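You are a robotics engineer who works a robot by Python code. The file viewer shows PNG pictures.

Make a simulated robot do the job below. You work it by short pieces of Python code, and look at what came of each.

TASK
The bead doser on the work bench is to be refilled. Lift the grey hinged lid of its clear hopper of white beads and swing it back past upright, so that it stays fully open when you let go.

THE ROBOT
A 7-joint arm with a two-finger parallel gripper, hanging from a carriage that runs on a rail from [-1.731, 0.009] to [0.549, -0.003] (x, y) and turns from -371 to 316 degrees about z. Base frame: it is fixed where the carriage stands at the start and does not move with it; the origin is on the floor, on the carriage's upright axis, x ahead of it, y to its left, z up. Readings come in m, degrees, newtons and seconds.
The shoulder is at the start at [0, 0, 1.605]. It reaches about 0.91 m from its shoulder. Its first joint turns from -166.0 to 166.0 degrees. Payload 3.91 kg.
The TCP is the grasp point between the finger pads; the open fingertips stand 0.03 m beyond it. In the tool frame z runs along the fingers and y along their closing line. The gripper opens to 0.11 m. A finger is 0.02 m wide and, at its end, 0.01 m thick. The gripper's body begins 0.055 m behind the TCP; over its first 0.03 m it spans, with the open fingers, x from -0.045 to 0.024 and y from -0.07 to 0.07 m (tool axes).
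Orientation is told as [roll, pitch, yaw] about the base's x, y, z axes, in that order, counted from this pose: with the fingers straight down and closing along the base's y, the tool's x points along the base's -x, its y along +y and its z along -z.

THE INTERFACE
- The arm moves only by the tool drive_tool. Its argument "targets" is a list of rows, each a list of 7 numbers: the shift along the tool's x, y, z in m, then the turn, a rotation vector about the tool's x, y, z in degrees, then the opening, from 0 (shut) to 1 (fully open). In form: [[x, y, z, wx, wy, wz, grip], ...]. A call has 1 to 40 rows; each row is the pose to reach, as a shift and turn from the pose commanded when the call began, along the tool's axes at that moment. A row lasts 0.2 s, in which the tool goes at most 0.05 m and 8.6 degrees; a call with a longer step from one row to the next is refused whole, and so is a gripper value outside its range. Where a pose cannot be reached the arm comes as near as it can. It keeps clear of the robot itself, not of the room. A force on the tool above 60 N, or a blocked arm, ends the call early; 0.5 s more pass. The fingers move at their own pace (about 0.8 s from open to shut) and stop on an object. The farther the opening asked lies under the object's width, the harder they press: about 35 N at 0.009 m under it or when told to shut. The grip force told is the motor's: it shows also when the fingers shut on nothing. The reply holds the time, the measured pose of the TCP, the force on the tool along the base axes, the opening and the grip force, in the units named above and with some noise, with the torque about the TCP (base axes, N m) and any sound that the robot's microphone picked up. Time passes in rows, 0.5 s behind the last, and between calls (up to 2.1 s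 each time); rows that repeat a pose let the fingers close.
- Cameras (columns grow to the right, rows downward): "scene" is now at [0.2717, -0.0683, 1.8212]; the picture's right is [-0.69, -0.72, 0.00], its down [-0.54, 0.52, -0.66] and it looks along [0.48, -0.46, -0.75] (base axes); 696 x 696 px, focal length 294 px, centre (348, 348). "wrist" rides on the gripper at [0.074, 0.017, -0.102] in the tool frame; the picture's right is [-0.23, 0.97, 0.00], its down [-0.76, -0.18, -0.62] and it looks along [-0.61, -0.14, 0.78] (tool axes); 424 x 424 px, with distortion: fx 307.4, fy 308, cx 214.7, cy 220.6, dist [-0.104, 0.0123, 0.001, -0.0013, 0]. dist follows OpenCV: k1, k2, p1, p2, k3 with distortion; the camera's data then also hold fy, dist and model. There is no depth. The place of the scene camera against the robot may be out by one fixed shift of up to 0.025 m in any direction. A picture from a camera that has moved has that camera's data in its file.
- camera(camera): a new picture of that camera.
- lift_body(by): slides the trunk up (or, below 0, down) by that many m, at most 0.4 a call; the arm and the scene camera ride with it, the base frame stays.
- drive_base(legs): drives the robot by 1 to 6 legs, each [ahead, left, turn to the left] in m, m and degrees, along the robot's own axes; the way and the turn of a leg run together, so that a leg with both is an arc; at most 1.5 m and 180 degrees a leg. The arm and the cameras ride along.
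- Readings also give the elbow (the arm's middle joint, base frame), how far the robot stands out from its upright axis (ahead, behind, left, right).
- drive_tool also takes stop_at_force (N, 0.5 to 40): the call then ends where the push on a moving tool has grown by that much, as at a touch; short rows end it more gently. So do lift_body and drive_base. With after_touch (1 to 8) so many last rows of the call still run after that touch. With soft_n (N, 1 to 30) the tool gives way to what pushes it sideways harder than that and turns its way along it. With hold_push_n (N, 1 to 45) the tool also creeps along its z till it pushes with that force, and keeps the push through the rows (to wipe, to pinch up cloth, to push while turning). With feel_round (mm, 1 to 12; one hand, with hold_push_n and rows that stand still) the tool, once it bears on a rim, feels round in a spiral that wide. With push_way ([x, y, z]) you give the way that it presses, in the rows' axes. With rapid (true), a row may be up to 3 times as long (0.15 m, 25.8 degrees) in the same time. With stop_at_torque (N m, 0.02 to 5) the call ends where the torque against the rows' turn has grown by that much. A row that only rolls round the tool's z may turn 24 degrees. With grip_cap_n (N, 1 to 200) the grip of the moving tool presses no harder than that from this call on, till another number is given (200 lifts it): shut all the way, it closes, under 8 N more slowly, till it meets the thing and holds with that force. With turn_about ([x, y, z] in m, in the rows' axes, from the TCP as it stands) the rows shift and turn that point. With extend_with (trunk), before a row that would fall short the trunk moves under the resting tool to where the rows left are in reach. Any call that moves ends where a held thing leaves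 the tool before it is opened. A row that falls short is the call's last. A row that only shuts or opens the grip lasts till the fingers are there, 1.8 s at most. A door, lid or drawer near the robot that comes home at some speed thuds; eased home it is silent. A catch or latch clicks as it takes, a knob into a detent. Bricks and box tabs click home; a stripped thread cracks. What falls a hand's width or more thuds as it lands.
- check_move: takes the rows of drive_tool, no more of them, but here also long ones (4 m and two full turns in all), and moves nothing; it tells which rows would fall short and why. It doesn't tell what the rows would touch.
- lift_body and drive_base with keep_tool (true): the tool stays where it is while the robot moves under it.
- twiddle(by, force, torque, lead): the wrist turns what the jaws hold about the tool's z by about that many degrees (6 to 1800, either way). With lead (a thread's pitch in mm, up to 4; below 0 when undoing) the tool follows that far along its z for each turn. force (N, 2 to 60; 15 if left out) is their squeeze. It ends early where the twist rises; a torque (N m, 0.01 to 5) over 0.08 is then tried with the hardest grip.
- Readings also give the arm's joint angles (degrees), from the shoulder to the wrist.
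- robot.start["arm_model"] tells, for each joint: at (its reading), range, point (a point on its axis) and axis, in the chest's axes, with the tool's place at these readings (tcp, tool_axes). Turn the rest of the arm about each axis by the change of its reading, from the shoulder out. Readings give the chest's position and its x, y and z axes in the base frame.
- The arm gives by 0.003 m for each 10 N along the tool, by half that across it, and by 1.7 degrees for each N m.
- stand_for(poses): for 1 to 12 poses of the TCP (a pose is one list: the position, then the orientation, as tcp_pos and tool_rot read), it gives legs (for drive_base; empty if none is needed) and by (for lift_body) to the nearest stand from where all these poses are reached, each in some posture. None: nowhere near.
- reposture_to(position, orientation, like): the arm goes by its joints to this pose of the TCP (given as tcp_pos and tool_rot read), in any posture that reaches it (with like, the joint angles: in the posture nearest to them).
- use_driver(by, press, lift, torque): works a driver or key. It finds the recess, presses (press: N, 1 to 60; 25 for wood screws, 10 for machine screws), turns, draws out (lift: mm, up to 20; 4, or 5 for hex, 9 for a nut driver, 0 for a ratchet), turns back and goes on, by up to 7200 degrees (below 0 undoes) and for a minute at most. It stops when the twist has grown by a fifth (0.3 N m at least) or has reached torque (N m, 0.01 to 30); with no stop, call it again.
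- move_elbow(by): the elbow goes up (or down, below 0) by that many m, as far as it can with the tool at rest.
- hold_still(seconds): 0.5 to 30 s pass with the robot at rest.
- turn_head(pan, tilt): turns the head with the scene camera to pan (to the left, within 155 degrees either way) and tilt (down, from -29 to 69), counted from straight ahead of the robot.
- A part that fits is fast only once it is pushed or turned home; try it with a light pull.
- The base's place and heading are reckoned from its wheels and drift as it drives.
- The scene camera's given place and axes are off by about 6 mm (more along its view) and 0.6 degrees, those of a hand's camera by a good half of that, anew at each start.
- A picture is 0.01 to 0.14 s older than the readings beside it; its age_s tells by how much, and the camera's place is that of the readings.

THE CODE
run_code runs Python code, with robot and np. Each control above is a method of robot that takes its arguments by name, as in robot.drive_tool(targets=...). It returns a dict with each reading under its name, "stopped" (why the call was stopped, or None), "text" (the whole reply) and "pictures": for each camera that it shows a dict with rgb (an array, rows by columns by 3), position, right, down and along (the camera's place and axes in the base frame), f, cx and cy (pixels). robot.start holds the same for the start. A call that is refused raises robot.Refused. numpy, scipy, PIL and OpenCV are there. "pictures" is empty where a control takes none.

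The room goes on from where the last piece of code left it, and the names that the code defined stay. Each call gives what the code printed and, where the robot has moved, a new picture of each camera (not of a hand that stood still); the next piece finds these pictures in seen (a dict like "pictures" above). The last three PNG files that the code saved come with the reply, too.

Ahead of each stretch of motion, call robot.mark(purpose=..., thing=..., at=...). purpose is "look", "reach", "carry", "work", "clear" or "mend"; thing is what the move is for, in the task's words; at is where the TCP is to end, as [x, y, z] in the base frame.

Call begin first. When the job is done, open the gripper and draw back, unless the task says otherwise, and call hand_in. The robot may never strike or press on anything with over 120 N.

Request:
begin()

```text
The code runs in /workdir/runs/start0.
time_s: 0.0
tcp_pos: [-0.0005, -0.6335, 1.3843]
tool_rot: [0.1, 0.0, 0.1]
contact_force: [-0.4, -0.1, -0.8]
torque: [0.03, 0.0, 0.01]
grip_width: 0.1096
grasp_force: 0.0
joint angles: [120.5, 80.7, -77.1, 63.7, 75.8, -97.2, -58.7]
elbow: [-0.1472, -0.3216, 1.5556]
trunk travel left (down, up): [-0.527, 0.053]
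robot x, y, heading: [-0.0002, 0.0001, -0.3]
stands out: [0.333, 0.226, 0.097, 0.704]
chest position: [-0.0, -0.0004, 1.6036]
chest axes: [[1.0, 0.0, 0.0], [0.0, 1.0, 0.0], [0.0, 0.0, 1.0]]
head pan, tilt: [-43.6, 48.3]
at 0 s; pictures: scene, wrist
```

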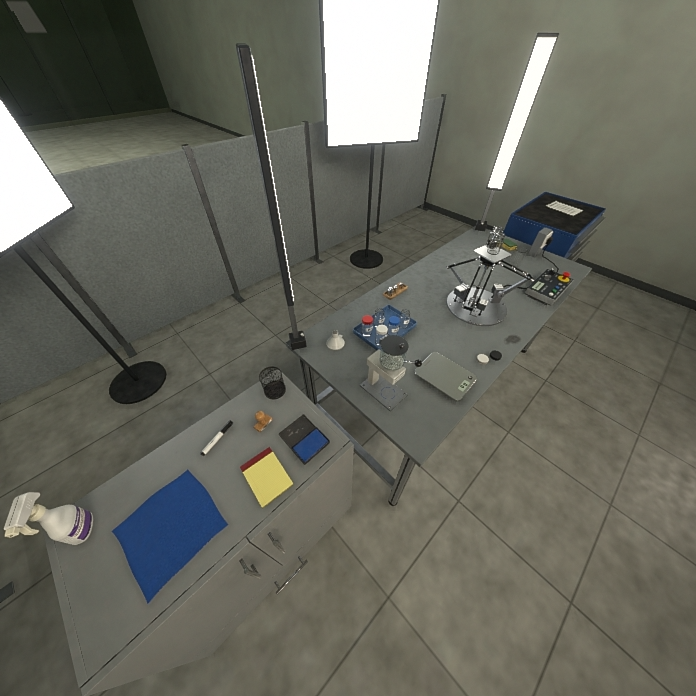

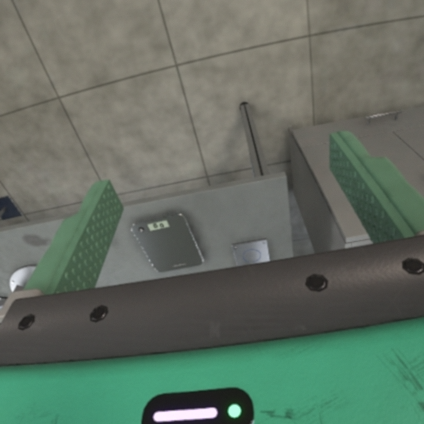

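```python
from PIL import Image
import cv2
s=robot.start
print({k:v for k,v in s.items() if k not in('pictures','text')})
for k,p in s['pictures'].items():
    print(k,{a:b for a,b in p.items() if a!='rgb'})
im=s['pictures']['scene']['rgb']
Image.fromarray(im).crop((340,300,480,440)).resize((1120,1120),Image.BICUBIC).save('c.png')
```

```text
{'stopped': None, 'time_s': 0.0, 'tcp_pos': [-0.0005, -0.6335, 1.3843], 'tool_rot': [0.1, 0.0, 0.1], 'contact_force': [-0.4, -0.1, -0.8], 'torque': [0.03, 0.0, 0.01], 'grip_width': 0.1096, 'grasp_force': 0.0, 'joint angles': [120.5, 80.7, -77.1, 63.7, 75.8, -97.2, -58.7], 'elbow': [-0.1472, -0.3216, 1.5556], 'trunk travel left (down, up)': [-0.527, 0.053], 'robot x, y, heading': [-0.0002, 0.0001, -0.3], 'stands out': [0.333, 0.226, 0.097, 0.704], 'chest position': [-0.0, -0.0004, 1.6036], 'chest axes': [[1.0, 0.0, 0.0], [0.0, 1.0, 0.0], [0.0, 0.0, 1.0]], 'head pan, tilt': [-43.6, 48.3], 'arm_model': {'at': [120.45, 80.69, -77.09, 63.7, 75.83, -97.24, -58.71], 'range': [[-164.0, 164.0], [-66.0, 124.0], [-147.0, 147.0], [2.0, 147.0], [-164.0, 164.0], [-115.0, 115.0], [-172.0, 172.0]], 'point': [[0.0, 0.0, 0.1028], [0.0, 0.0, 0.0], [-0.0534, -0.0908, -0.0172], [-0.147, -0.3222, -0.0492], [-0.1207, -0.4355, -0.0445], [0.0, -0.6341, -0.015], [0.0, -0.6341, -0.085]], 'axis': [[0.0, 0.0, -1.0], [-0.8621, 0.5068, 0.0], [-0.5001, -0.8507, -0.1618], [-0.2725, -0.0227, 0.9619], [0.5153, -0.8477, 0.126], [-0.8545, -0.5194, 0.0002], [-0.0002, 0.0, -1.0]], 'slides': [False, False, False, False, False, False, False], 'tcp': [-0.0001, -0.6341, -0.22], 'tool_axes': [[-1.0, 0.0, 0.0002], [0.0, 1.0, 0.0], [-0.0002, 0.0, -1.0]]}}
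scene {'position': array([ 0.2717, -0.0683,  1.8212]), 'right': array([-0.69  , -0.7238,  0.    ]), 'down': array([-0.5407,  0.5154, -0.6649]), 'along': array([ 0.4812, -0.4588, -0.747 ]), 'f': 293.5, 'cx': 348.0, 'cy': 348.0, 'age_s': 0.038}
wrist {'position': array([-0.0736, -0.6158,  1.4862]), 'right': array([ 2.278e-01,  9.738e-01, -1.000e-04]), 'down': array([ 0.7611, -0.178 ,  0.6237]), 'along': array([ 0.6073, -0.1422, -0.7817]), 'f': 307.4, 'cx': 214.7, 'cy': 220.6, 'fy': 308.0, 'dist': array([-0.104 ,  0.0123,  0.001 , -0.0013,  0.    ]), 'model': 'radial', 'age_s': 0.023}
at 0 s; pictures: c.png
```

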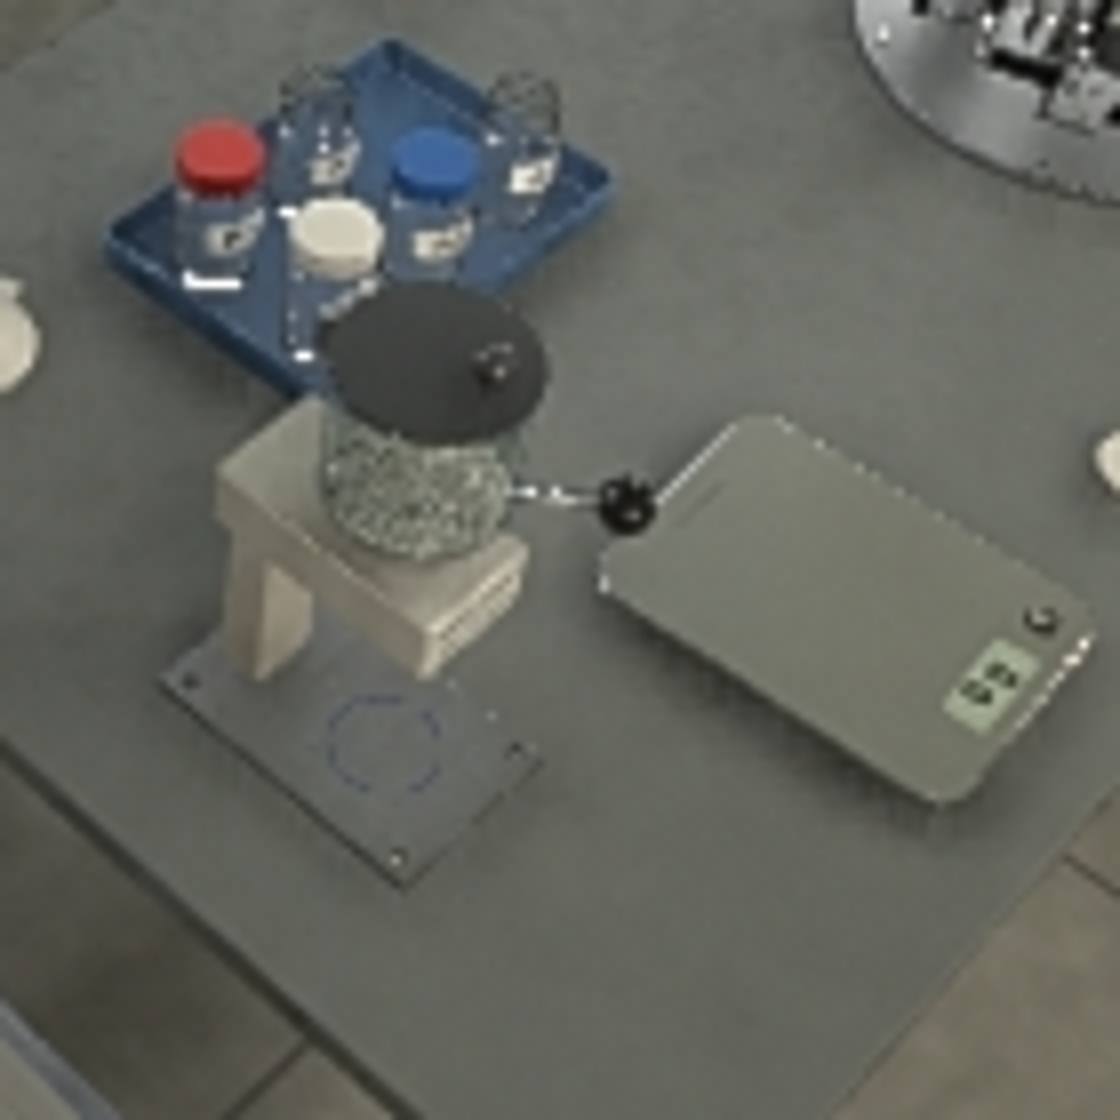

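```python
def grab(cam,n=8):
    ims=[]
    for i in range(n):
        r=robot.camera(camera=cam); p=r['pictures'][cam]; ims.append(p['rgb'].astype(float))
    p=dict(p); p['rgb']=np.clip(np.mean(ims,0),0,255).astype(np.uint8); return p
def ray(p,u,v):
    if 'dist' in p and p['dist'] is not None:
        K=np.array([[p['f'],0,p['cx']],[0,p['fy'],p['cy']],[0,0,1]])
        x,y=cv2.undistortPoints(np.array([[[u,v]]],float),K,np.array(p['dist']))[0,0]
    else: x=(u-p['cx'])/p['f']; y=(v-p['cy'])/p['f']
    d=x*p['right']+y*p['down']+p['along']; return np.array(p['position']),d/np.linalg.norm(d)
def proj(p,X):
    X=np.atleast_2d(X)-p['position']; c=np.c_[X@p['right'],X@p['down'],X@p['along']]
    K=np.array([[p['f'],0,p['cx']],[0,p.get('fy',p['f']),p['cy']],[0,0,1]])
    return cv2.projectPoints(c,np.zeros(3),np.zeros(3),K,np.array(p.get('dist',np.zeros(5)),float))[0][:,0]
def atz(p,u,v,z):
    o,d=ray(p,u,v); return o+d*(z-o[2])/d[2]
def tri(rs):
    A=np.zeros((3,3));b=np.zeros(3)
    for o,d in rs:
        M=np.eye(3)-np.outer(d,d);A+=M;b+=M@o
    X=np.linalg.solve(A,b); return X,[np.linalg.norm(np.cross(X-o,d)) for o,d in rs]
def crop(p,box,k,name):
    im=Image.fromarray(p['rgb']).crop(box); im.resize((im.width*k,im.height*k),Image.BICUBIC).save(name)
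S0=grab('scene');W0=grab('wrist')
crop(S0,(355,325,435,415),12,'a.png');crop(W0,(110,160,310,290),6,'b.png')
np.set_printoptions(precision=4,suppress=True)
print(S0['position'],W0['position'])
```

```text
[ 0.2717 -0.0683  1.8212] [-0.0736 -0.6158  1.4862]
at 0 s; pictures: a.png, b.png
```

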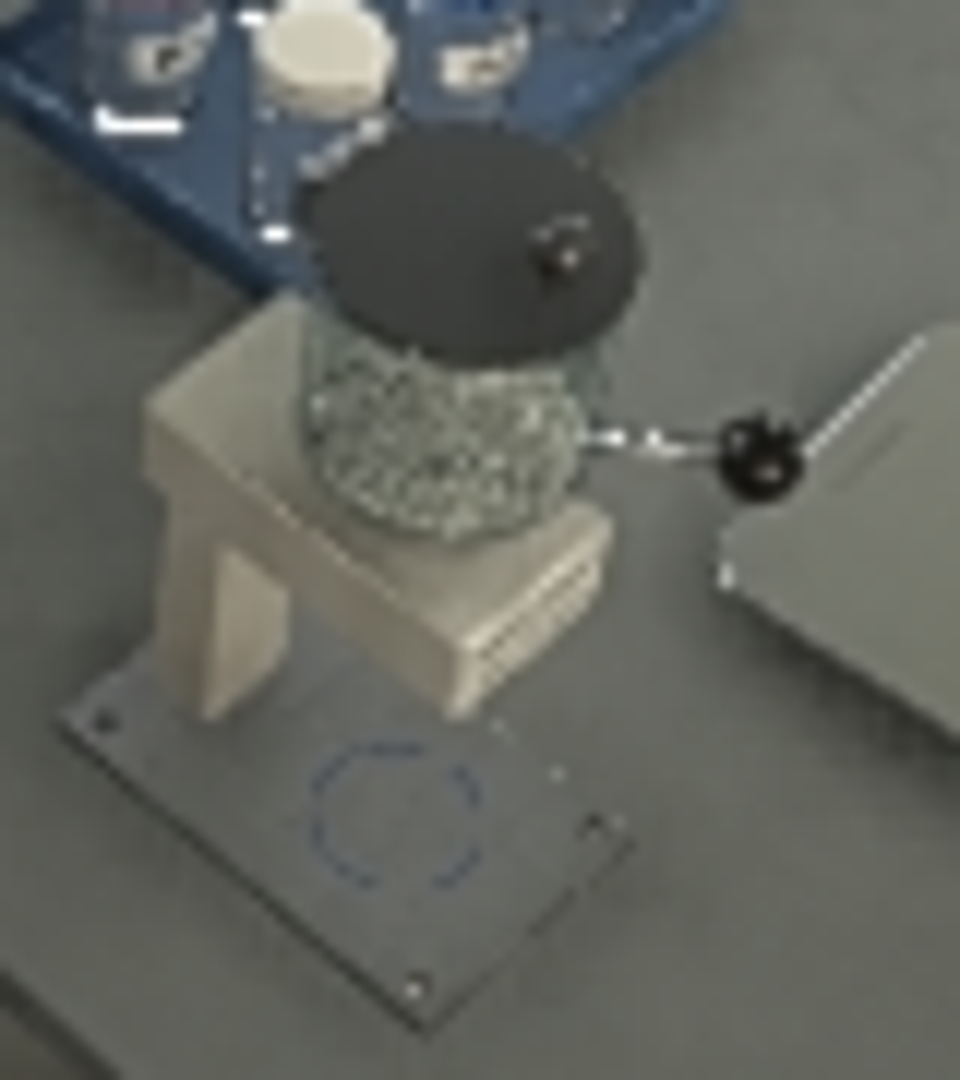

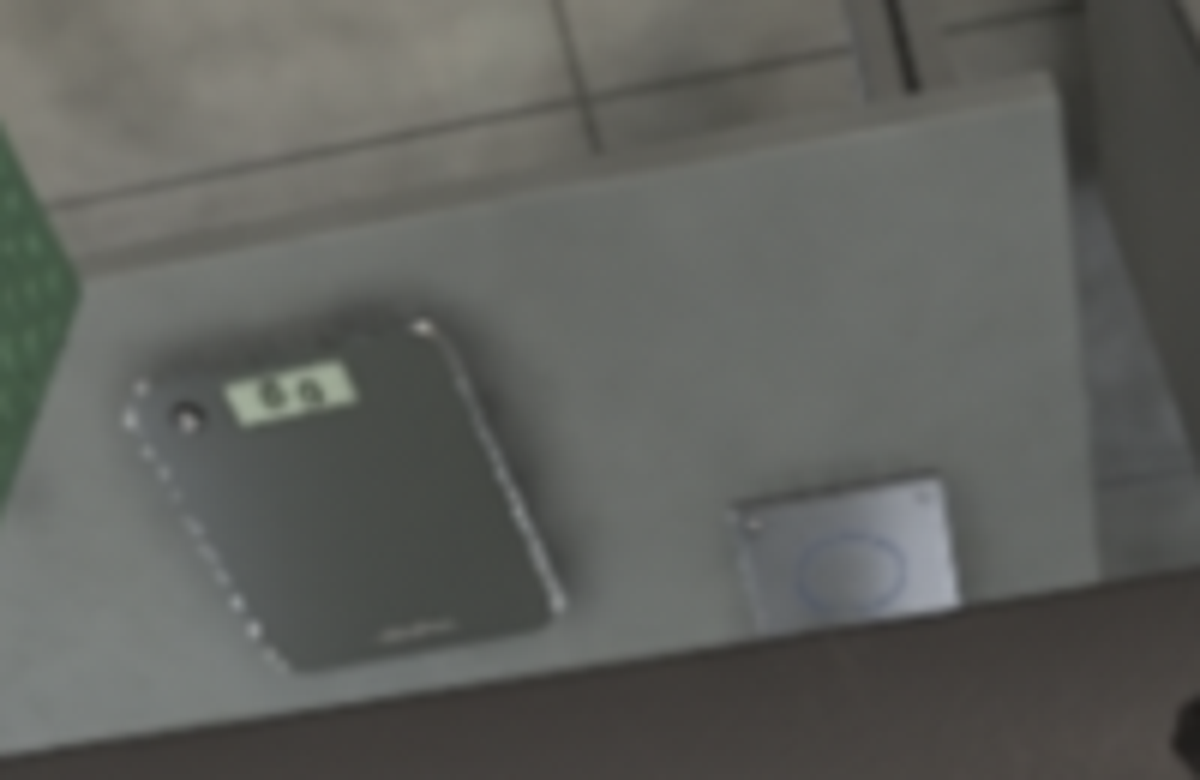

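```python
sa=lambda x,y:(355+x/12-0.5,325+y/12-0.5)
wb=lambda x,y:(110+x/6-0.5,160+y/6-0.5)
sc=lambda x,y:(340+x/8-0.5,300+y/8-0.5)
prs={'circle':(sa(397,820),wb(851,573)),'cornerL':(sa(425,1025),wb(940,478)),'cornerR':(sa(635,843),wb(732,508)),'screwL':(sa(417,985),wb(924,496)),'screwR':(sa(597,826),wb(752,521)),'btn':(sc(1040,620),wb(188,415)),'disp':(sc(990,686),wb(291,394)),'tablecorner':((420,462),wb(1057,92))}
P={}
for k,(a,b) in prs.items():
    P[k],e=tri([ray(S0,*a),ray(W0,*b)]);print(k,P[k],e)
zb=P['circle'][2]
print('plate rear left',atz(S0,*sa(55,718),zb))
for z in np.arange(0.9,1.16,0.02):
    print(round(z,2),'lid',atz(S0,*sa(472,240),z),'knob',atz(S0,*sa(560,255),z),'head corners',atz(S0,*sa(460,650),z),atz(S0,*sa(612,522),z),atz(S0,*sa(145,405),z))
```

```text
circle [ 0.6511 -0.6614  0.7687] [np.float64(0.0006579864171061884), np.float64(0.0006579864171063295)]
cornerL [ 0.5898 -0.6051  0.7719] [np.float64(0.0006136279979402251), np.float64(0.0006136279979403177)]
cornerR [ 0.5876 -0.715   0.7691] [np.float64(0.0012898854327524454), np.float64(0.0012898854327523719)]
screwL [ 0.6019 -0.6151  0.7707] [np.float64(0.00035863810067103514), np.float64(0.00035863810067117473)]
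screwR [ 0.5993 -0.7076  0.7712] [np.float64(0.0006505679803995375), np.float64(0.0006505679803994746)]
btn [ 0.4517 -0.9672  0.786 ] [np.float64(0.0019121057553197684), np.float64(0.0019121057553195533)]
disp [ 0.4475 -0.9097  0.7884] [np.float64(0.0003342075958217369), np.float64(0.00033420759582170306)]
tablecorner [ 0.3776 -0.525   0.7656] [np.float64(0.0016146366176739352), np.float64(0.0016146366176737518)]
plate rear left [ 0.7644 -0.6043  0.7687]
0.9 lid [ 0.7452 -0.7887  0.9   ] knob [ 0.7191 -0.8057  0.9   ] head corners [ 0.632  -0.6499  0.9   ] [ 0.6312 -0.7258  0.9   ] [ 0.7724 -0.6503  0.9   ]
0.92 lid [ 0.7349 -0.7731  0.92  ] knob [ 0.7094 -0.7897  0.92  ] head corners [ 0.6241 -0.6373  0.92  ] [ 0.6234 -0.7115  0.92  ] [ 0.7615 -0.6377  0.92  ]
0.94 lid [ 0.7247 -0.7574  0.94  ] knob [ 0.6997 -0.7737  0.94  ] head corners [ 0.6163 -0.6247  0.94  ] [ 0.6156 -0.6972  0.94  ] [ 0.7506 -0.625   0.94  ]
0.96 lid [ 0.7144 -0.7418  0.96  ] knob [ 0.69   -0.7577  0.96  ] head corners [ 0.6085 -0.6121  0.96  ] [ 0.6078 -0.6829  0.96  ] [ 0.7398 -0.6124  0.96  ]
0.98 lid [ 0.7041 -0.7261  0.98  ] knob [ 0.6803 -0.7416  0.98  ] head corners [ 0.6007 -0.5994  0.98  ] [ 0.6    -0.6687  0.98  ] [ 0.7289 -0.5998  0.98  ]
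1.0 lid [ 0.6938 -0.7105  1.    ] knob [ 0.6706 -0.7256  1.    ] head corners [ 0.5929 -0.5868  1.    ] [ 0.5922 -0.6544  1.    ] [ 0.718  -0.5871  1.    ]
1.02 lid [ 0.6835 -0.6949  1.02  ] knob [ 0.6609 -0.7096  1.02  ] head corners [ 0.585  -0.5742  1.02  ] [ 0.5843 -0.6401  1.02  ] [ 0.7072 -0.5745  1.02  ]
1.04 lid [ 0.6733 -0.6792  1.04  ] knob [ 0.6511 -0.6936  1.04  ] head corners [ 0.5772 -0.5615  1.04  ] [ 0.5765 -0.6259  1.04  ] [ 0.6963 -0.5619  1.04  ]
1.06 lid [ 0.663  -0.6636  1.06  ] knob [ 0.6414 -0.6776  1.06  ] head corners [ 0.5694 -0.5489  1.06  ] [ 0.5687 -0.6116  1.06  ] [ 0.6854 -0.5492  1.06  ]
1.08 lid [ 0.6527 -0.6479  1.08  ] knob [ 0.6317 -0.6616  1.08  ] head corners [ 0.5616 -0.5363  1.08  ] [ 0.5609 -0.5973  1.08  ] [ 0.6746 -0.5366  1.08  ]
1.1 lid [ 0.6424 -0.6323  1.1   ] knob [ 0.622  -0.6456  1.1   ] head corners [ 0.5537 -0.5237  1.1   ] [ 0.5531 -0.583   1.1   ] [ 0.6637 -0.524   1.1   ]
1.12 lid [ 0.6321 -0.6167  1.12  ] knob [ 0.6123 -0.6296  1.12  ] head corners [ 0.5459 -0.511   1.12  ] [ 0.5453 -0.5688  1.12  ] [ 0.6528 -0.5113  1.12  ]
1.14 lid [ 0.6218 -0.601   1.14  ] knob [ 0.6026 -0.6136  1.14  ] head corners [ 0.5381 -0.4984  1.14  ] [ 0.5375 -0.5545  1.14  ] [ 0.6419 -0.4987  1.14  ]
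at 0 s; pictures: none, as the robot has not moved
```

```python
from scipy.spatial.transform import Rotation as Rot, Slerp
AM=robot.start['arm_model']
q0=np.array(AM['at']);pts=np.array(AM['point']);axs=np.array(AM['axis']);axs/=np.linalg.norm(axs,axis=1)[:,None];rng=np.array(AM['range'])
R00=np.diag([-1.,1,-1])
def fk(q):
    R=np.eye(3);t=np.zeros(3);A=[];Pp=[]
    for i in range(7):
        A.append(R@axs[i]);Pp.append(R@pts[i]+t)
        Ri=Rot.from_rotvec(axs[i]*np.radians(q[i]-q0[i])).as_matrix()
        t=t+R@(pts[i]-Ri@pts[i]);R=R@Ri
    p=R@np.array(AM['tcp'])+t
    J=np.array([np.r_[np.cross(A[i],p-Pp[i]),A[i]] for i in range(7)]).T
    return p,R@R00,J,Pp
def ik(q,p,R,it=30):
    q=q.copy()
    for _ in range(it):
        pp,RR,J,_p=fk(q);e=np.r_[p-pp,Rot.from_matrix(R@RR.T).as_rotvec()]
        if np.linalg.norm(e)<1e-4:break
        q+=np.degrees(J.T@np.linalg.solve(J@J.T+1e-4*np.eye(6),e));q=np.clip(q,rng[:,0],rng[:,1])
    return q,np.linalg.norm(e)
def rpy2R(r): return Rot.from_euler('xyz',r,degrees=True).as_matrix()@R00
def R2rpy(R): return Rot.from_matrix(R@R00.T).as_euler('xyz',degrees=True)
def Rg(a,psi=0):
    a=np.radians(a);z=np.array([0,-np.cos(a),-np.sin(a)]);x=np.array([0,-np.sin(a),np.cos(a)])
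    return Rot.from_euler('z',psi,degrees=True).as_matrix()@np.c_[x,np.cross(z,x),z]
Kn=np.array([0.635,-0.661,1.078]);Hh=np.array([0.715,-0.661,1.06])
def arc(a,ths):
    out=[]
    for th in ths:
        Q=Rot.from_euler('y',th,degrees=True).as_matrix();R=Q@Rg(a)
        out.append((Hh+Q@(Kn-Hh)-0.02*R[:,2],R))
    return out
print('hinge bump',atz(S0,*sa(300,200),1.06),'pole',atz(S0,297,341,0.78),'ball',atz(S0,*sa(762,458),1.0))
np.set_printoptions(precision=3,suppress=True,linewidth=160)
for a in (20,35):
  print(robot.stand_for(poses=[list(p)+list(R2rpy(R)) for p,R in arc(a,[0,30,60,80,110])])['text'])
  for bx in (0.35,0.45,0.54):
    for bz in (1.6,1.45,1.3):
        c=np.array([bx,0,bz]);q=q0.copy();p0,R0,_,_=fk(q);ps=arc(a,np.arange(0,116,5))
        sl=Slerp([0,1],Rot.from_matrix([R0,ps[0][1]]));em=0
        for s_ in np.linspace(0,1,30):
            q,e=ik(q,p0+(ps[0][0]-c-p0)*s_,sl(s_).as_matrix());em=max(em,e)
        qs=[]
        for p,R in ps:
            q,e=ik(q,p-c,R);em=max(em,e);qs.append(q)
        print(a,bx,bz,round(em,4),qs[0].round(0),qs[12].round(0),qs[-1].round(0))
```

```text
hinge bump [ 0.7085 -0.639   1.06  ] pole [ 1.1461 -0.5601  0.78  ] ball [ 0.5765 -0.7058  1.    ]
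legs: [[0.5461, -0.0028, 0.0]]
by: -0.3
20 0.35 1.6 1.2704 [  75.   58. -123.   32.   -2.  -50.  -48.] [-152.  -32. -129.   58. -120.  -40.  172.] [ 164.  -66. -139.    2. -118. -115.  172.]
20 0.35 1.45 0.7115 [  92.   77. -122.   73.    5.  -67.  -61.] [  68.   81. -131.   50.   27.  -81. -116.] [-127.  -59.  114.   21.  -41.  -81.  172.]
20 0.35 1.3 0.0 [  99.   91. -113.   89.   16.  -73.  -71.] [  75.   99. -127.   69.   34.  -87. -122.] [  53.   85. -144.   33.   34.  -83. -172.]
20 0.45 1.6 0.832 [  96.   60. -127.   53.  -14.  -55.  -48.] [  72.   63. -131.   35.   12.  -72. -107.] [ 164.  -66. -132.    2. -141. -115.  172.]
20 0.45 1.45 0.0001 [ 108.   77. -123.   84.   -3.  -66.  -61.] [  84.   86. -133.   72.   21.  -86. -110.] [  60.   73. -147.   34.   26.  -84. -157.]
20 0.45 1.3 0.0 [ 114.   91. -113.  100.   11.  -70.  -72.] [  90.  104. -127.   87.   30.  -88. -117.] [  68.   98. -146.   66.   31.  -93. -159.]
20 0.54 1.6 0.8254 [ 112.   61. -128.   62.  -24.  -52.  -48.] [  90.   66. -134.   55.    3.  -77. -104.] [ 164.  -66. -131.    2. -140. -115.  172.]
20 0.54 1.45 0.0001 [ 122.   77. -124.   91.  -10.  -61.  -63.] [  97.   88. -134.   84.   13.  -86. -108.] [  75.   80. -147.   59.   17.  -93. -150.]
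20 0.54 1.3 0.0 [ 128.   90. -112.  106.    6.  -64.  -75.] [ 103.  106. -126.   98.   23.  -87. -115.] [  80.  103. -146.   82.   25.  -96. -153.]
legs: [[0.5461, -0.0028, 0.0]]
by: -0.4
35 0.35 1.6 1.5213 [  82.   62. -116.   42.   13.  -46.  -69.] [ 164.  -66. -130.    2. -106. -115.  172.] [ 164.  -66. -135.    2. -135. -115.  172.]
35 0.35 1.45 1.1015 [  95.   77. -113.   73.   21.  -62.  -77.] [  56.   75. -122.   21.   39.  -79. -131.] [ 164.  -66. -136.    2. -140. -115.  172.]
35 0.35 1.3 2.6054 [ 101.   90. -104.   86.   33.  -70.  -86.] [  68.   95. -121.   51.   43.  -92. -133.] [-158.  -53. -134.   48. -146.  -66.  166.]
35 0.45 1.6 1.9526 [ 101.   63. -119.   60.    4.  -47.  -69.] [  64.   61. -122.   21.   25.  -72. -119.] [ 164.  -66. -133.    2. -137. -115.  172.]
35 0.45 1.45 2.0043 [ 111.   78. -115.   85.   16.  -60.  -79.] [  79.   84. -126.   61.   33.  -89. -119.] [-162.  -32. -127.   74. -150.  -50. -172.]
35 0.45 1.3 0.0 [ 116.   90. -104.   97.   31.  -67.  -89.] [  85.  100. -121.   75.   41.  -95. -126.] [  60.   86. -144.   40.   33.  -98. -167.]
35 0.54 1.6 2.1467 [ 116.   63. -120.   67.   -3.  -44.  -72.] [  84.   66. -127.   46.   19.  -78. -113.] [ 164.  -66.  147.    2.  164. -115.   47.]
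35 0.54 1.45 0.0 [ 124.   77. -115.   91.   12.  -55.  -83.] [  93.   86. -127.   76.   27.  -90. -116.] [  63.   67. -145.   26.   26.  -92. -157.]
35 0.54 1.3 0.0 [ 129.   89. -103.  103.   29.  -62.  -94.] [  99.  103. -120.   89.   36.  -94. -123.] [  74.   95. -145.   65.   30. -104. -158.]
at 0 s; pictures: scene, wrist
```

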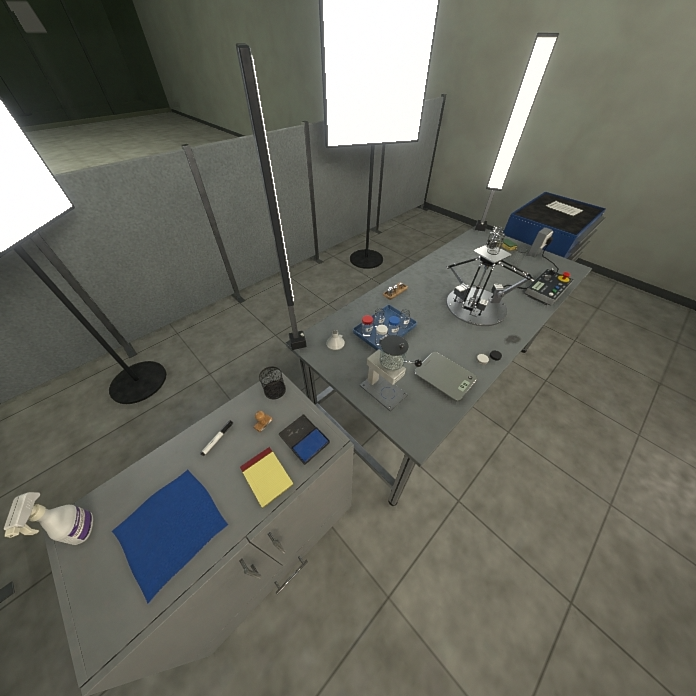

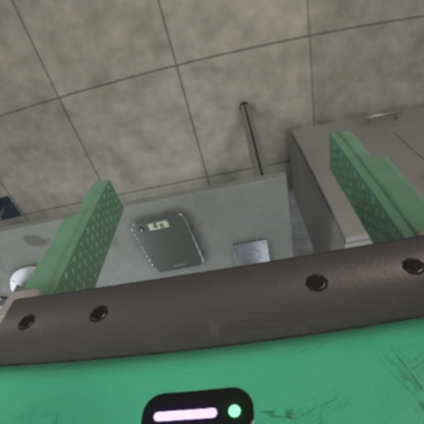

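```python
robot.mark(purpose="reach",thing="grey hinged lid of the bead doser's hopper",at=[0.53,-0.636,1.384])
r=robot.drive_base(legs=[[0.53,0,0]]);print(r['text'])
r=robot.turn_head(pan=-98,tilt=46);print(r['text'])
S1=grab('scene');W1=grab('wrist')
c=proj(S1,[0.66,-0.66,1.04])[0].astype(int);bS1=(c[0]-45,c[1]-45,c[0]+45,c[1]+45);crop(S1,bS1,12,'a.png')
c=proj(W1,[0.66,-0.66,1.04])[0].astype(int);bW1=(c[0]-70,c[1]-70,c[0]+70,c[1]+70);crop(W1,bW1,8,'b.png');print(bS1,bW1)
```

```text
time_s: 3.2
tcp_pos: [0.5285, -0.6369, 1.3849]
tool_rot: [0.0, 0.1, 0.3]
contact_force: [0.3, -0.6, 0.0]
torque: [0.01, 0.01, -0.01]
grip_width: 0.1096
grasp_force: 0.0
joint angles: [120.5, 80.7, -77.1, 63.7, 75.8, -97.2, -58.7]
elbow: [0.3799, -0.326, 1.554]
trunk travel left (down, up): [-0.527, 0.053]
robot x, y, heading: [0.5268, -0.0002, 0.3]
stands out: [0.333, 0.226, 0.097, 0.704]
chest position: [0.528, -0.0029, 1.6051]
chest axes: [[1.0, 0.0029, 0.0], [-0.0029, 1.0, 0.0], [0.0, 0.0, 1.0]]
head pan, tilt: [-43.6, 48.3]
time_s: 4.8
tcp_pos: [0.5286, -0.6382, 1.3849]
tool_rot: [0.0, 0.1, 0.3]
contact_force: [0.9, -0.4, -0.6]
torque: [0.0, 0.03, -0.02]
grip_width: 0.1096
grasp_force: 0.2
joint angles: [120.5, 80.7, -77.1, 63.7, 75.8, -97.2, -58.7]
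elbow: [0.3799, -0.326, 1.554]
trunk travel left (down, up): [-0.527, 0.053]
robot x, y, heading: [0.5272, -0.0002, 0.3]
stands out: [0.292, 0.226, 0.097, 0.704]
chest position: [0.5284, -0.0029, 1.6051]
chest axes: [[1.0, 0.0029, 0.0], [-0.0029, 1.0, 0.0], [0.0, 0.0, 1.0]]
head pan, tilt: [-98.0, 45.9]
(np.int64(295), np.int64(347), np.int64(385), np.int64(437)) (np.int64(149), np.int64(77), np.int64(289), np.int64(217))
at 5 s; pictures: scene, wrist, a.png, b.png
```

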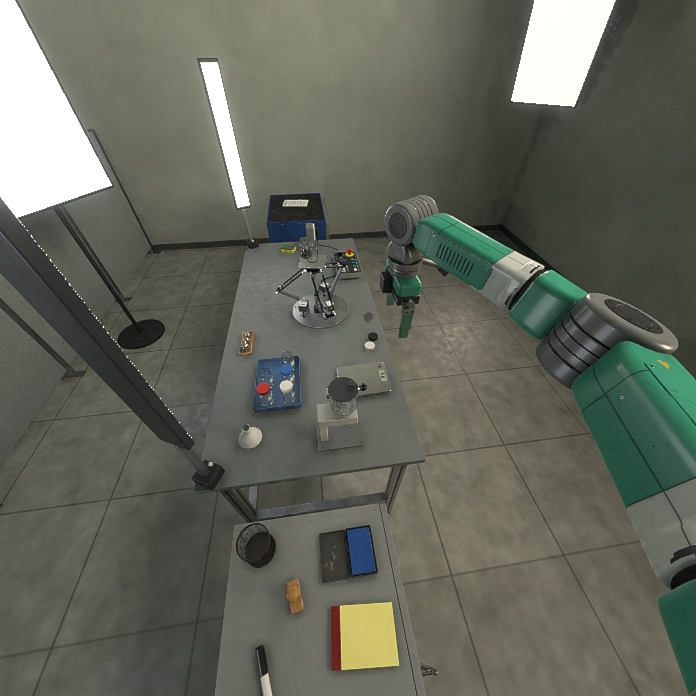

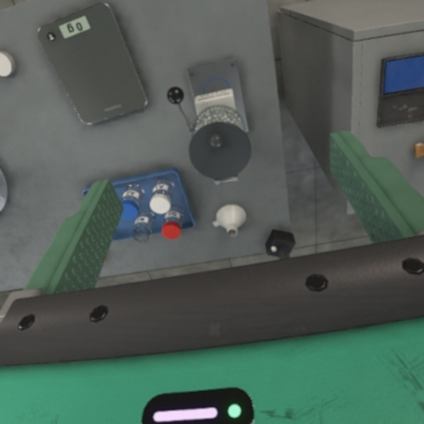

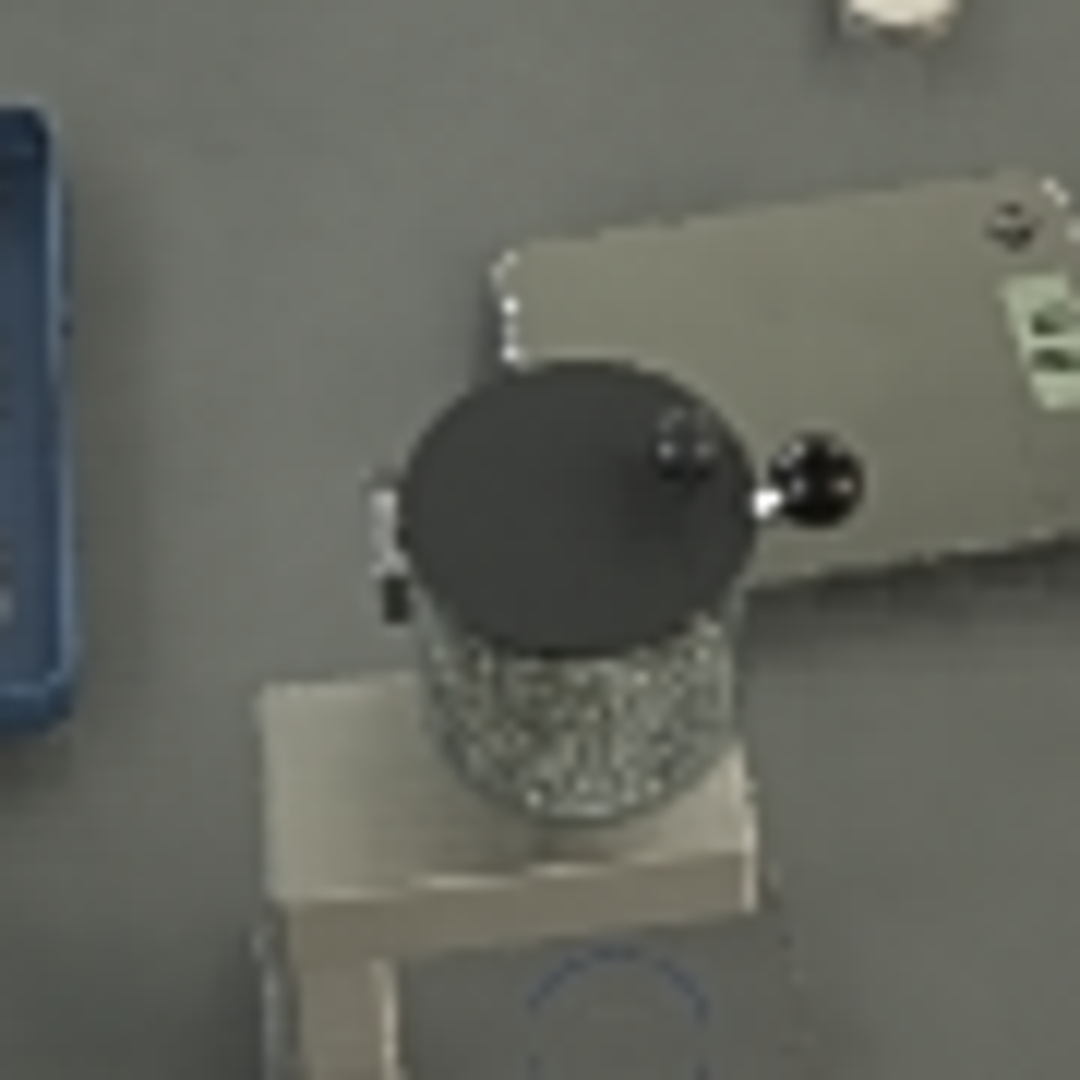

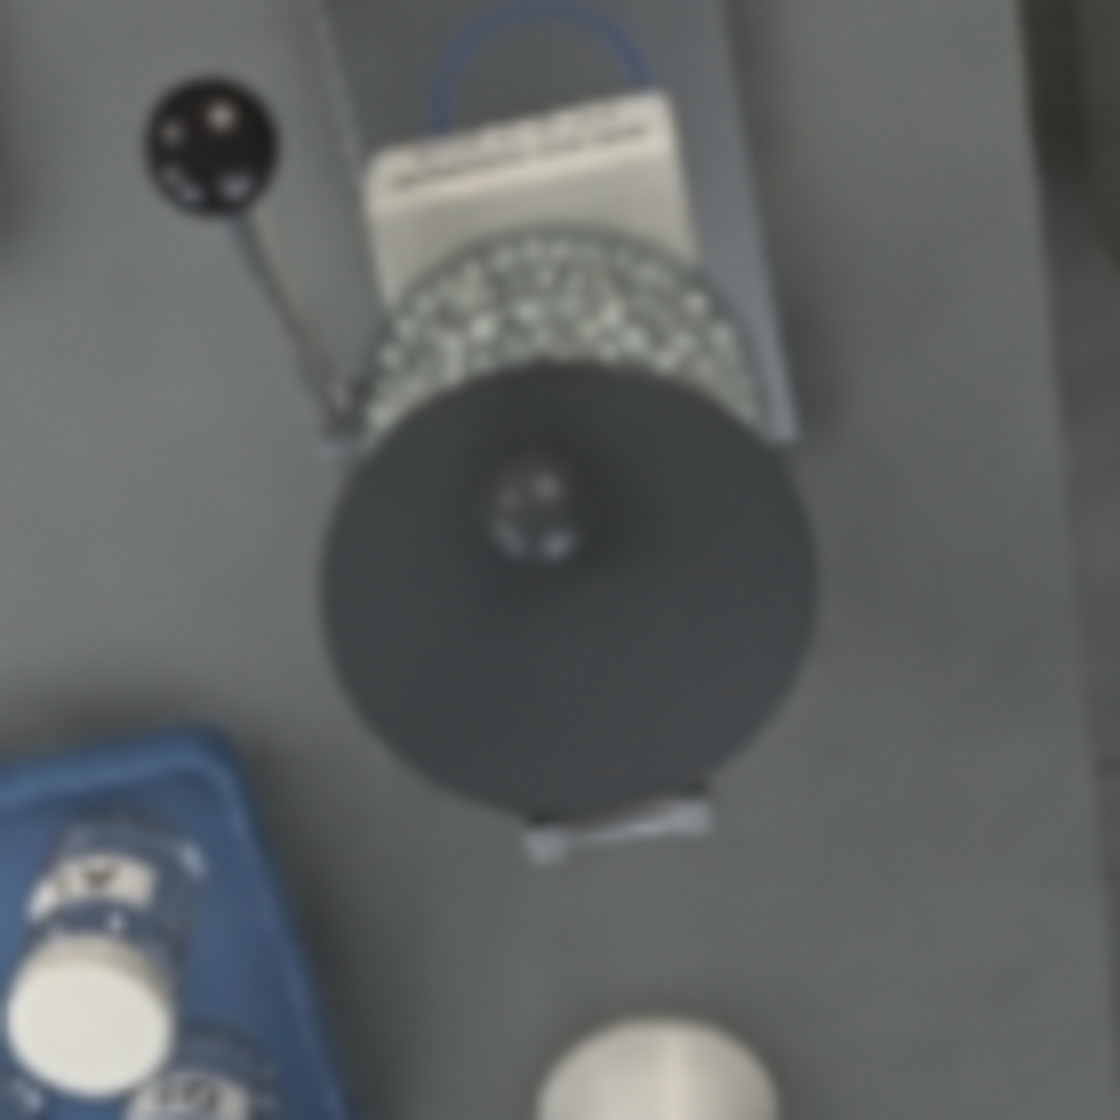

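```python
np.set_printoptions(precision=4,suppress=True,linewidth=160)
s1=lambda x,y:(bS1[0]+x/12-0.5,bS1[1]+y/12-0.5)
w1=lambda x,y:(bW1[0]+x/8-0.5,bW1[1]+y/8-0.5)
for k,(a,b,c) in {'knob':(sa(562,243),s1(686,440),w1(533,510)),'lid':(sa(473,240),s1(578,505),w1(568,594)),'ball':(sa(762,458),s1(815,480),w1(211,147))}.items():
    X,e=tri([ray(S0,*a),ray(S1,*b),ray(W1,*c)]);print(k,X,np.array(e))
print('hinge',tri([ray(S1,*s1(385,528)),ray(W1,*w1(618,828))]))
print(atz(W1,*w1(525,845),1.06),atz(W1,*w1(712,812),1.06))
print(atz(W1,*w1(320,594),1.06),atz(W1,*w1(817,594),1.06))
print('pole',tri([ray(S0,292,303),ray(S1,186,445)]))
print('pen cup',tri([ray(S0,271,376),ray(S1,255,543)]))
def cropg(p,box,k,name,lo=20,hi=130):
    a=np.clip((p['rgb'].astype(float)-lo)/(hi-lo),0,1)*255
    im=Image.fromarray(a.astype(np.uint8)).crop(box); im.resize((im.width*k,im.height*k),Image.BICUBIC).save(name)
cropg(W1,bW1,8,'b.png',40,100)
```

```text
knob [ 0.6269 -0.6574  1.0894] [0.0025 0.0018 0.0016]
lid [ 0.6555 -0.6571  1.0668] [0.0034 0.0018 0.0024]
ball [ 0.579  -0.7123  0.9902] [0.0012 0.0015 0.0007]
hinge (array([ 0.7063, -0.6591,  1.0623]), [np.float64(0.001026385318040782), np.float64(0.0010263853180410044)])
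[ 0.7083 -0.6792  1.06  ] [ 0.7092 -0.6409  1.06  ]
[ 0.6458 -0.7044  1.06  ] [ 0.6667 -0.6129  1.06  ]
pole (array([ 1.1177, -0.5497,  1.0351]), [np.float64(0.004944771204534264), np.float64(0.0049447712045341905)])
pen cup (array([ 0.922 , -0.298 ,  0.9578]), [np.float64(0.004235632635112846), np.float64(0.0042356326351130225)])
at 5 s; pictures: b.png
```

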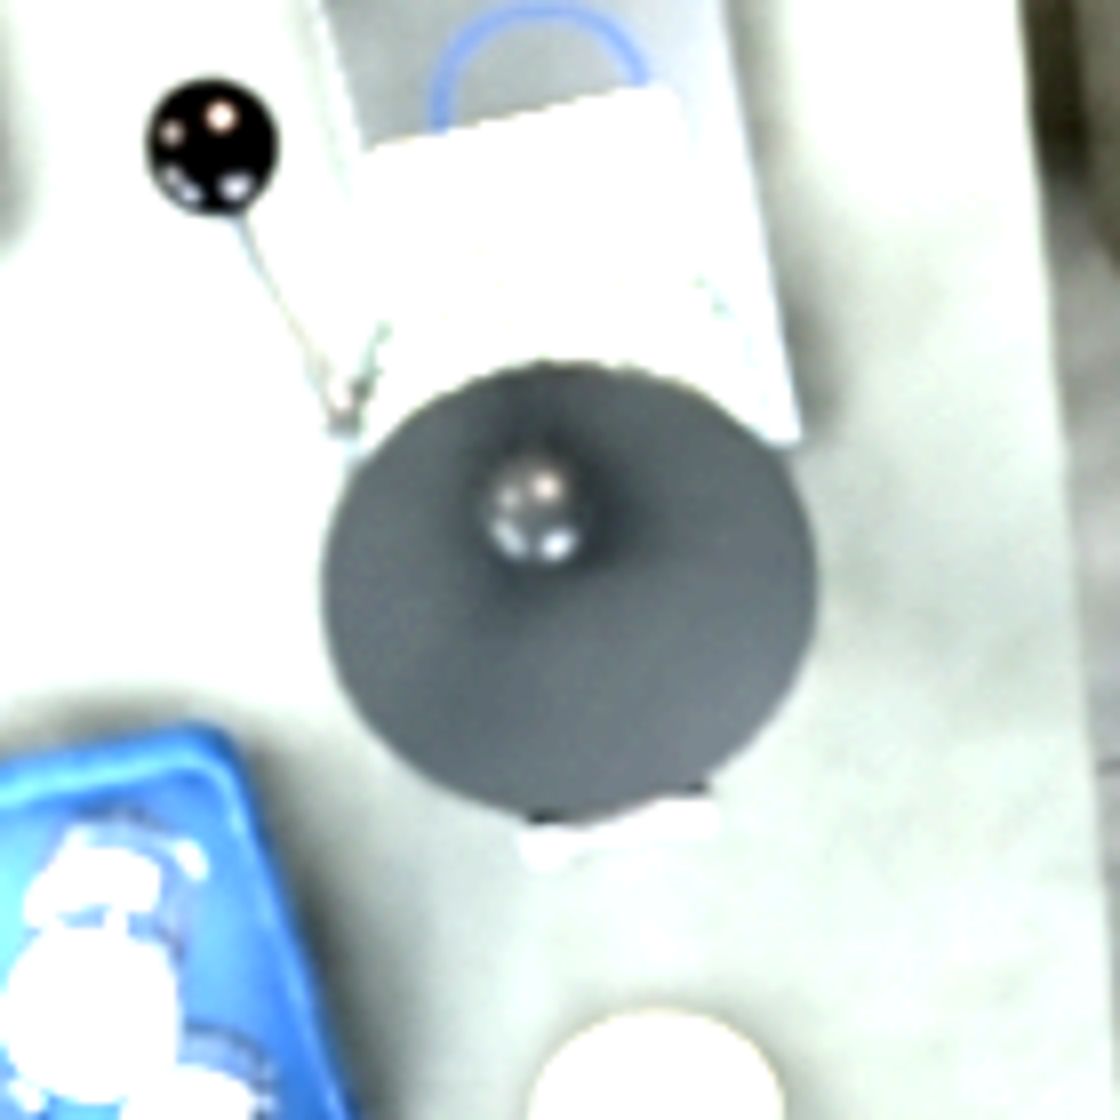

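```python
Kn=np.array([0.627,-0.658,1.088]);Hh=np.array([0.706,-0.658,1.063])
def arc(a,ths,psi=0,off=0.018):
    out=[]
    for th in ths:
        Q=Rot.from_euler('y',th,degrees=True).as_matrix();R=Q@Rg(a,psi)
        out.append((Hh+Q@(Kn-Hh)-off*R[:,2],R))
    return out
for a,psi in ((10,0),(20,0),(10,15),(20,15)):
    print(a,psi,robot.stand_for(poses=[list(p)+list(R2rpy(R)) for p,R in arc(a,[0,30,60,90,120],psi)])['text'].replace('\n',' '))
    for bz in (1.45,1.405,1.355):
        c=np.array([0.528,-0.003,bz]);q=q0.copy();p0,R0,_,_=fk(q);ps=arc(a,np.arange(0,126,5),psi)
        sl=Slerp([0,1],Rot.from_matrix([R0,ps[0][1]]));em=0
        for s_ in np.linspace(0,1,30):
            q,e=ik(q,p0+(ps[0][0]-c-p0)*s_,sl(s_).as_matrix());em=max(em,e)
        qs=[]
        for p,R in ps:
            q,e=ik(q,p-c,R);em=max(em,e);qs.append(q)
        print('  ',bz,round(em,4),qs[0].round(0),qs[12].round(0),qs[-1].round(0),'elbow',fk(q)[3][3]+c)
```

```text
10 0 legs: [] by: -0.3
   1.45 0.0001 [ 118.   78. -130.   89.  -19.  -69.  -52.] [  98.   90. -139.   88.    4.  -85. -102.] [  79.   81. -147.   66.    9.  -89. -159.] elbow [ 0.6169 -0.3389  1.3658]
   1.405 0.0001 [ 121.   82. -127.   96.  -16.  -70.  -56.] [  99.   96. -137.   94.    7.  -85. -104.] [  80.   88. -147.   74.   11.  -91. -160.] elbow [ 0.6098 -0.3487  1.3642]
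   1.355 0.0001 [ 123.   87. -123.  101.  -12.  -70.  -60.] [ 101.  102. -134.   99.   10.  -85. -106.] [  81.   96. -147.   82.   14.  -91. -160.] elbow [ 0.6047 -0.3522  1.3617]
20 0 legs: [] by: -0.4
   1.45 0.0001 [ 122.   78. -123.   92.   -9.  -62.  -64.] [  96.   89. -133.   85.   14.  -87. -108.] [  72.   76. -147.   53.   15.  -93. -160.] elbow [ 0.6495 -0.318   1.3323]
   1.405 0.0001 [ 124.   82. -121.   98.   -4.  -63.  -67.] [  98.   94. -131.   90.   17.  -88. -110.] [  75.   83. -147.   63.   16.  -96. -161.] elbow [ 0.6397 -0.335   1.333 ]
   1.355 0.0001 [ 126.   86. -117.  103.    1.  -64.  -71.] [ 100.  100. -129.   95.   20.  -88. -112.] [  76.   91. -147.   72.   19.  -98. -162.] elbow [ 0.6321 -0.3442  1.3312]
10 15 legs: [] by: -0.3
   1.45 0.0001 [ 130.   72. -123.   90.  -38.  -47.  -56.] [ 106.   94. -134.   95.    7.  -70. -111.] [  75.   87. -147.   68.   28.  -83. -165.] elbow [ 0.6371 -0.3399  1.401 ]
   1.405 0.0001 [ 132.   76. -121.   96.  -32.  -48.  -61.] [ 107.  100. -132.   99.   11.  -69. -112.] [  76.   94. -147.   75.   31.  -84. -165.] elbow [ 0.6313 -0.3452  1.3986]
   1.355 0.0001 [ 134.   80. -117.  102.  -25.  -48.  -67.] [ 108.  107. -130.  103.   16.  -68. -113.] [  77.  101. -147.   81.   35.  -84. -166.] elbow [ 0.6265 -0.3444  1.3944]
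20 15 legs: [] by: -0.4
   1.45 0.0001 [ 132.   72. -118.   93.  -19.  -41.  -74.] [ 103.   94. -130.   92.   19.  -74. -118.] [  70.   81. -147.   54.   32.  -89. -168.] elbow [ 0.6663 -0.3213  1.364 ]
   1.405 0.0001 [ 134.   77. -116.   98.  -13.  -43.  -78.] [ 104.   99. -128.   96.   24.  -74. -119.] [  72.   88. -147.   63.   34.  -91. -168.] elbow [ 0.6582 -0.3334  1.3636]
   1.355 0.0 [ 135.   81. -112.  103.   -5.  -44.  -83.] [ 105.  105. -125.   99.   28.  -74. -122.] [  73.   96. -147.   71.   37.  -92. -169.] elbow [ 0.6513 -0.3386  1.3602]
at 5 s; pictures: scene, wrist
```

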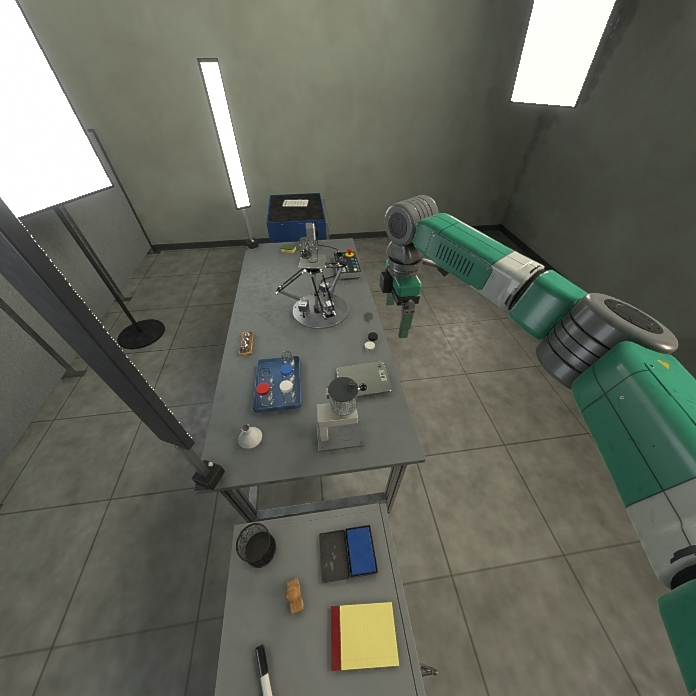

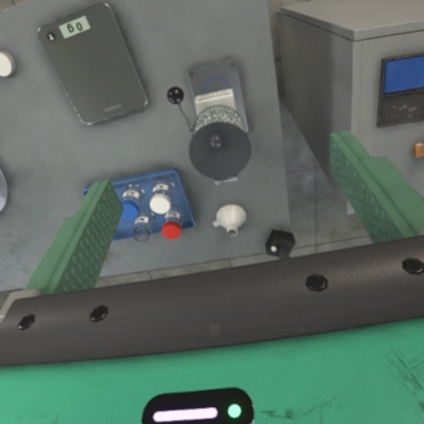

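```python
robot.mark(purpose="reach",thing="knob of the hopper's grey lid",at=[0.529,-0.638,1.125])
r=robot.lift_body(by=-0.26);print(r['text'])
S2=grab('scene');W2=grab('wrist')
c=proj(S2,[0.66,-0.66,1.05])[0].astype(int);bS2=(c[0]-45,c[1]-45,c[0]+45,c[1]+45);crop(S2,bS2,12,'a.png')
c=proj(W2,[0.655,-0.658,1.065])[0].astype(int);bW2=(c[0]-80,c[1]-70,c[0]+80,c[1]+70);cropg(W2,bW2,7,'b.png',20,160);print(bS2,bW2)
```

```text
time_s: 8.5
tcp_pos: [0.5296, -0.6372, 1.1262]
tool_rot: [0.0, 0.1, 0.3]
contact_force: [-1.2, -0.2, 0.7]
torque: [0.05, -0.03, 0.0]
grip_width: 0.1096
grasp_force: 0.0
joint angles: [120.4, 80.6, -77.0, 63.7, 75.7, -97.3, -58.7]
elbow: [0.3832, -0.3275, 1.2944]
trunk travel left (down, up): [-0.267, 0.313]
robot x, y, heading: [0.5272, -0.0002, 0.3]
stands out: [0.292, 0.226, 0.097, 0.704]
chest position: [0.5274, -0.002, 1.3462]
chest axes: [[1.0, 0.0029, 0.0], [-0.0029, 1.0, 0.0], [0.0, 0.0, 1.0]]
head pan, tilt: [-98.0, 45.9]
(np.int64(294), np.int64(286), np.int64(384), np.int64(376)) (np.int64(143), np.int64(219), np.int64(303), np.int64(359))
at 9 s; pictures: scene, wrist, a.png, b.png
```

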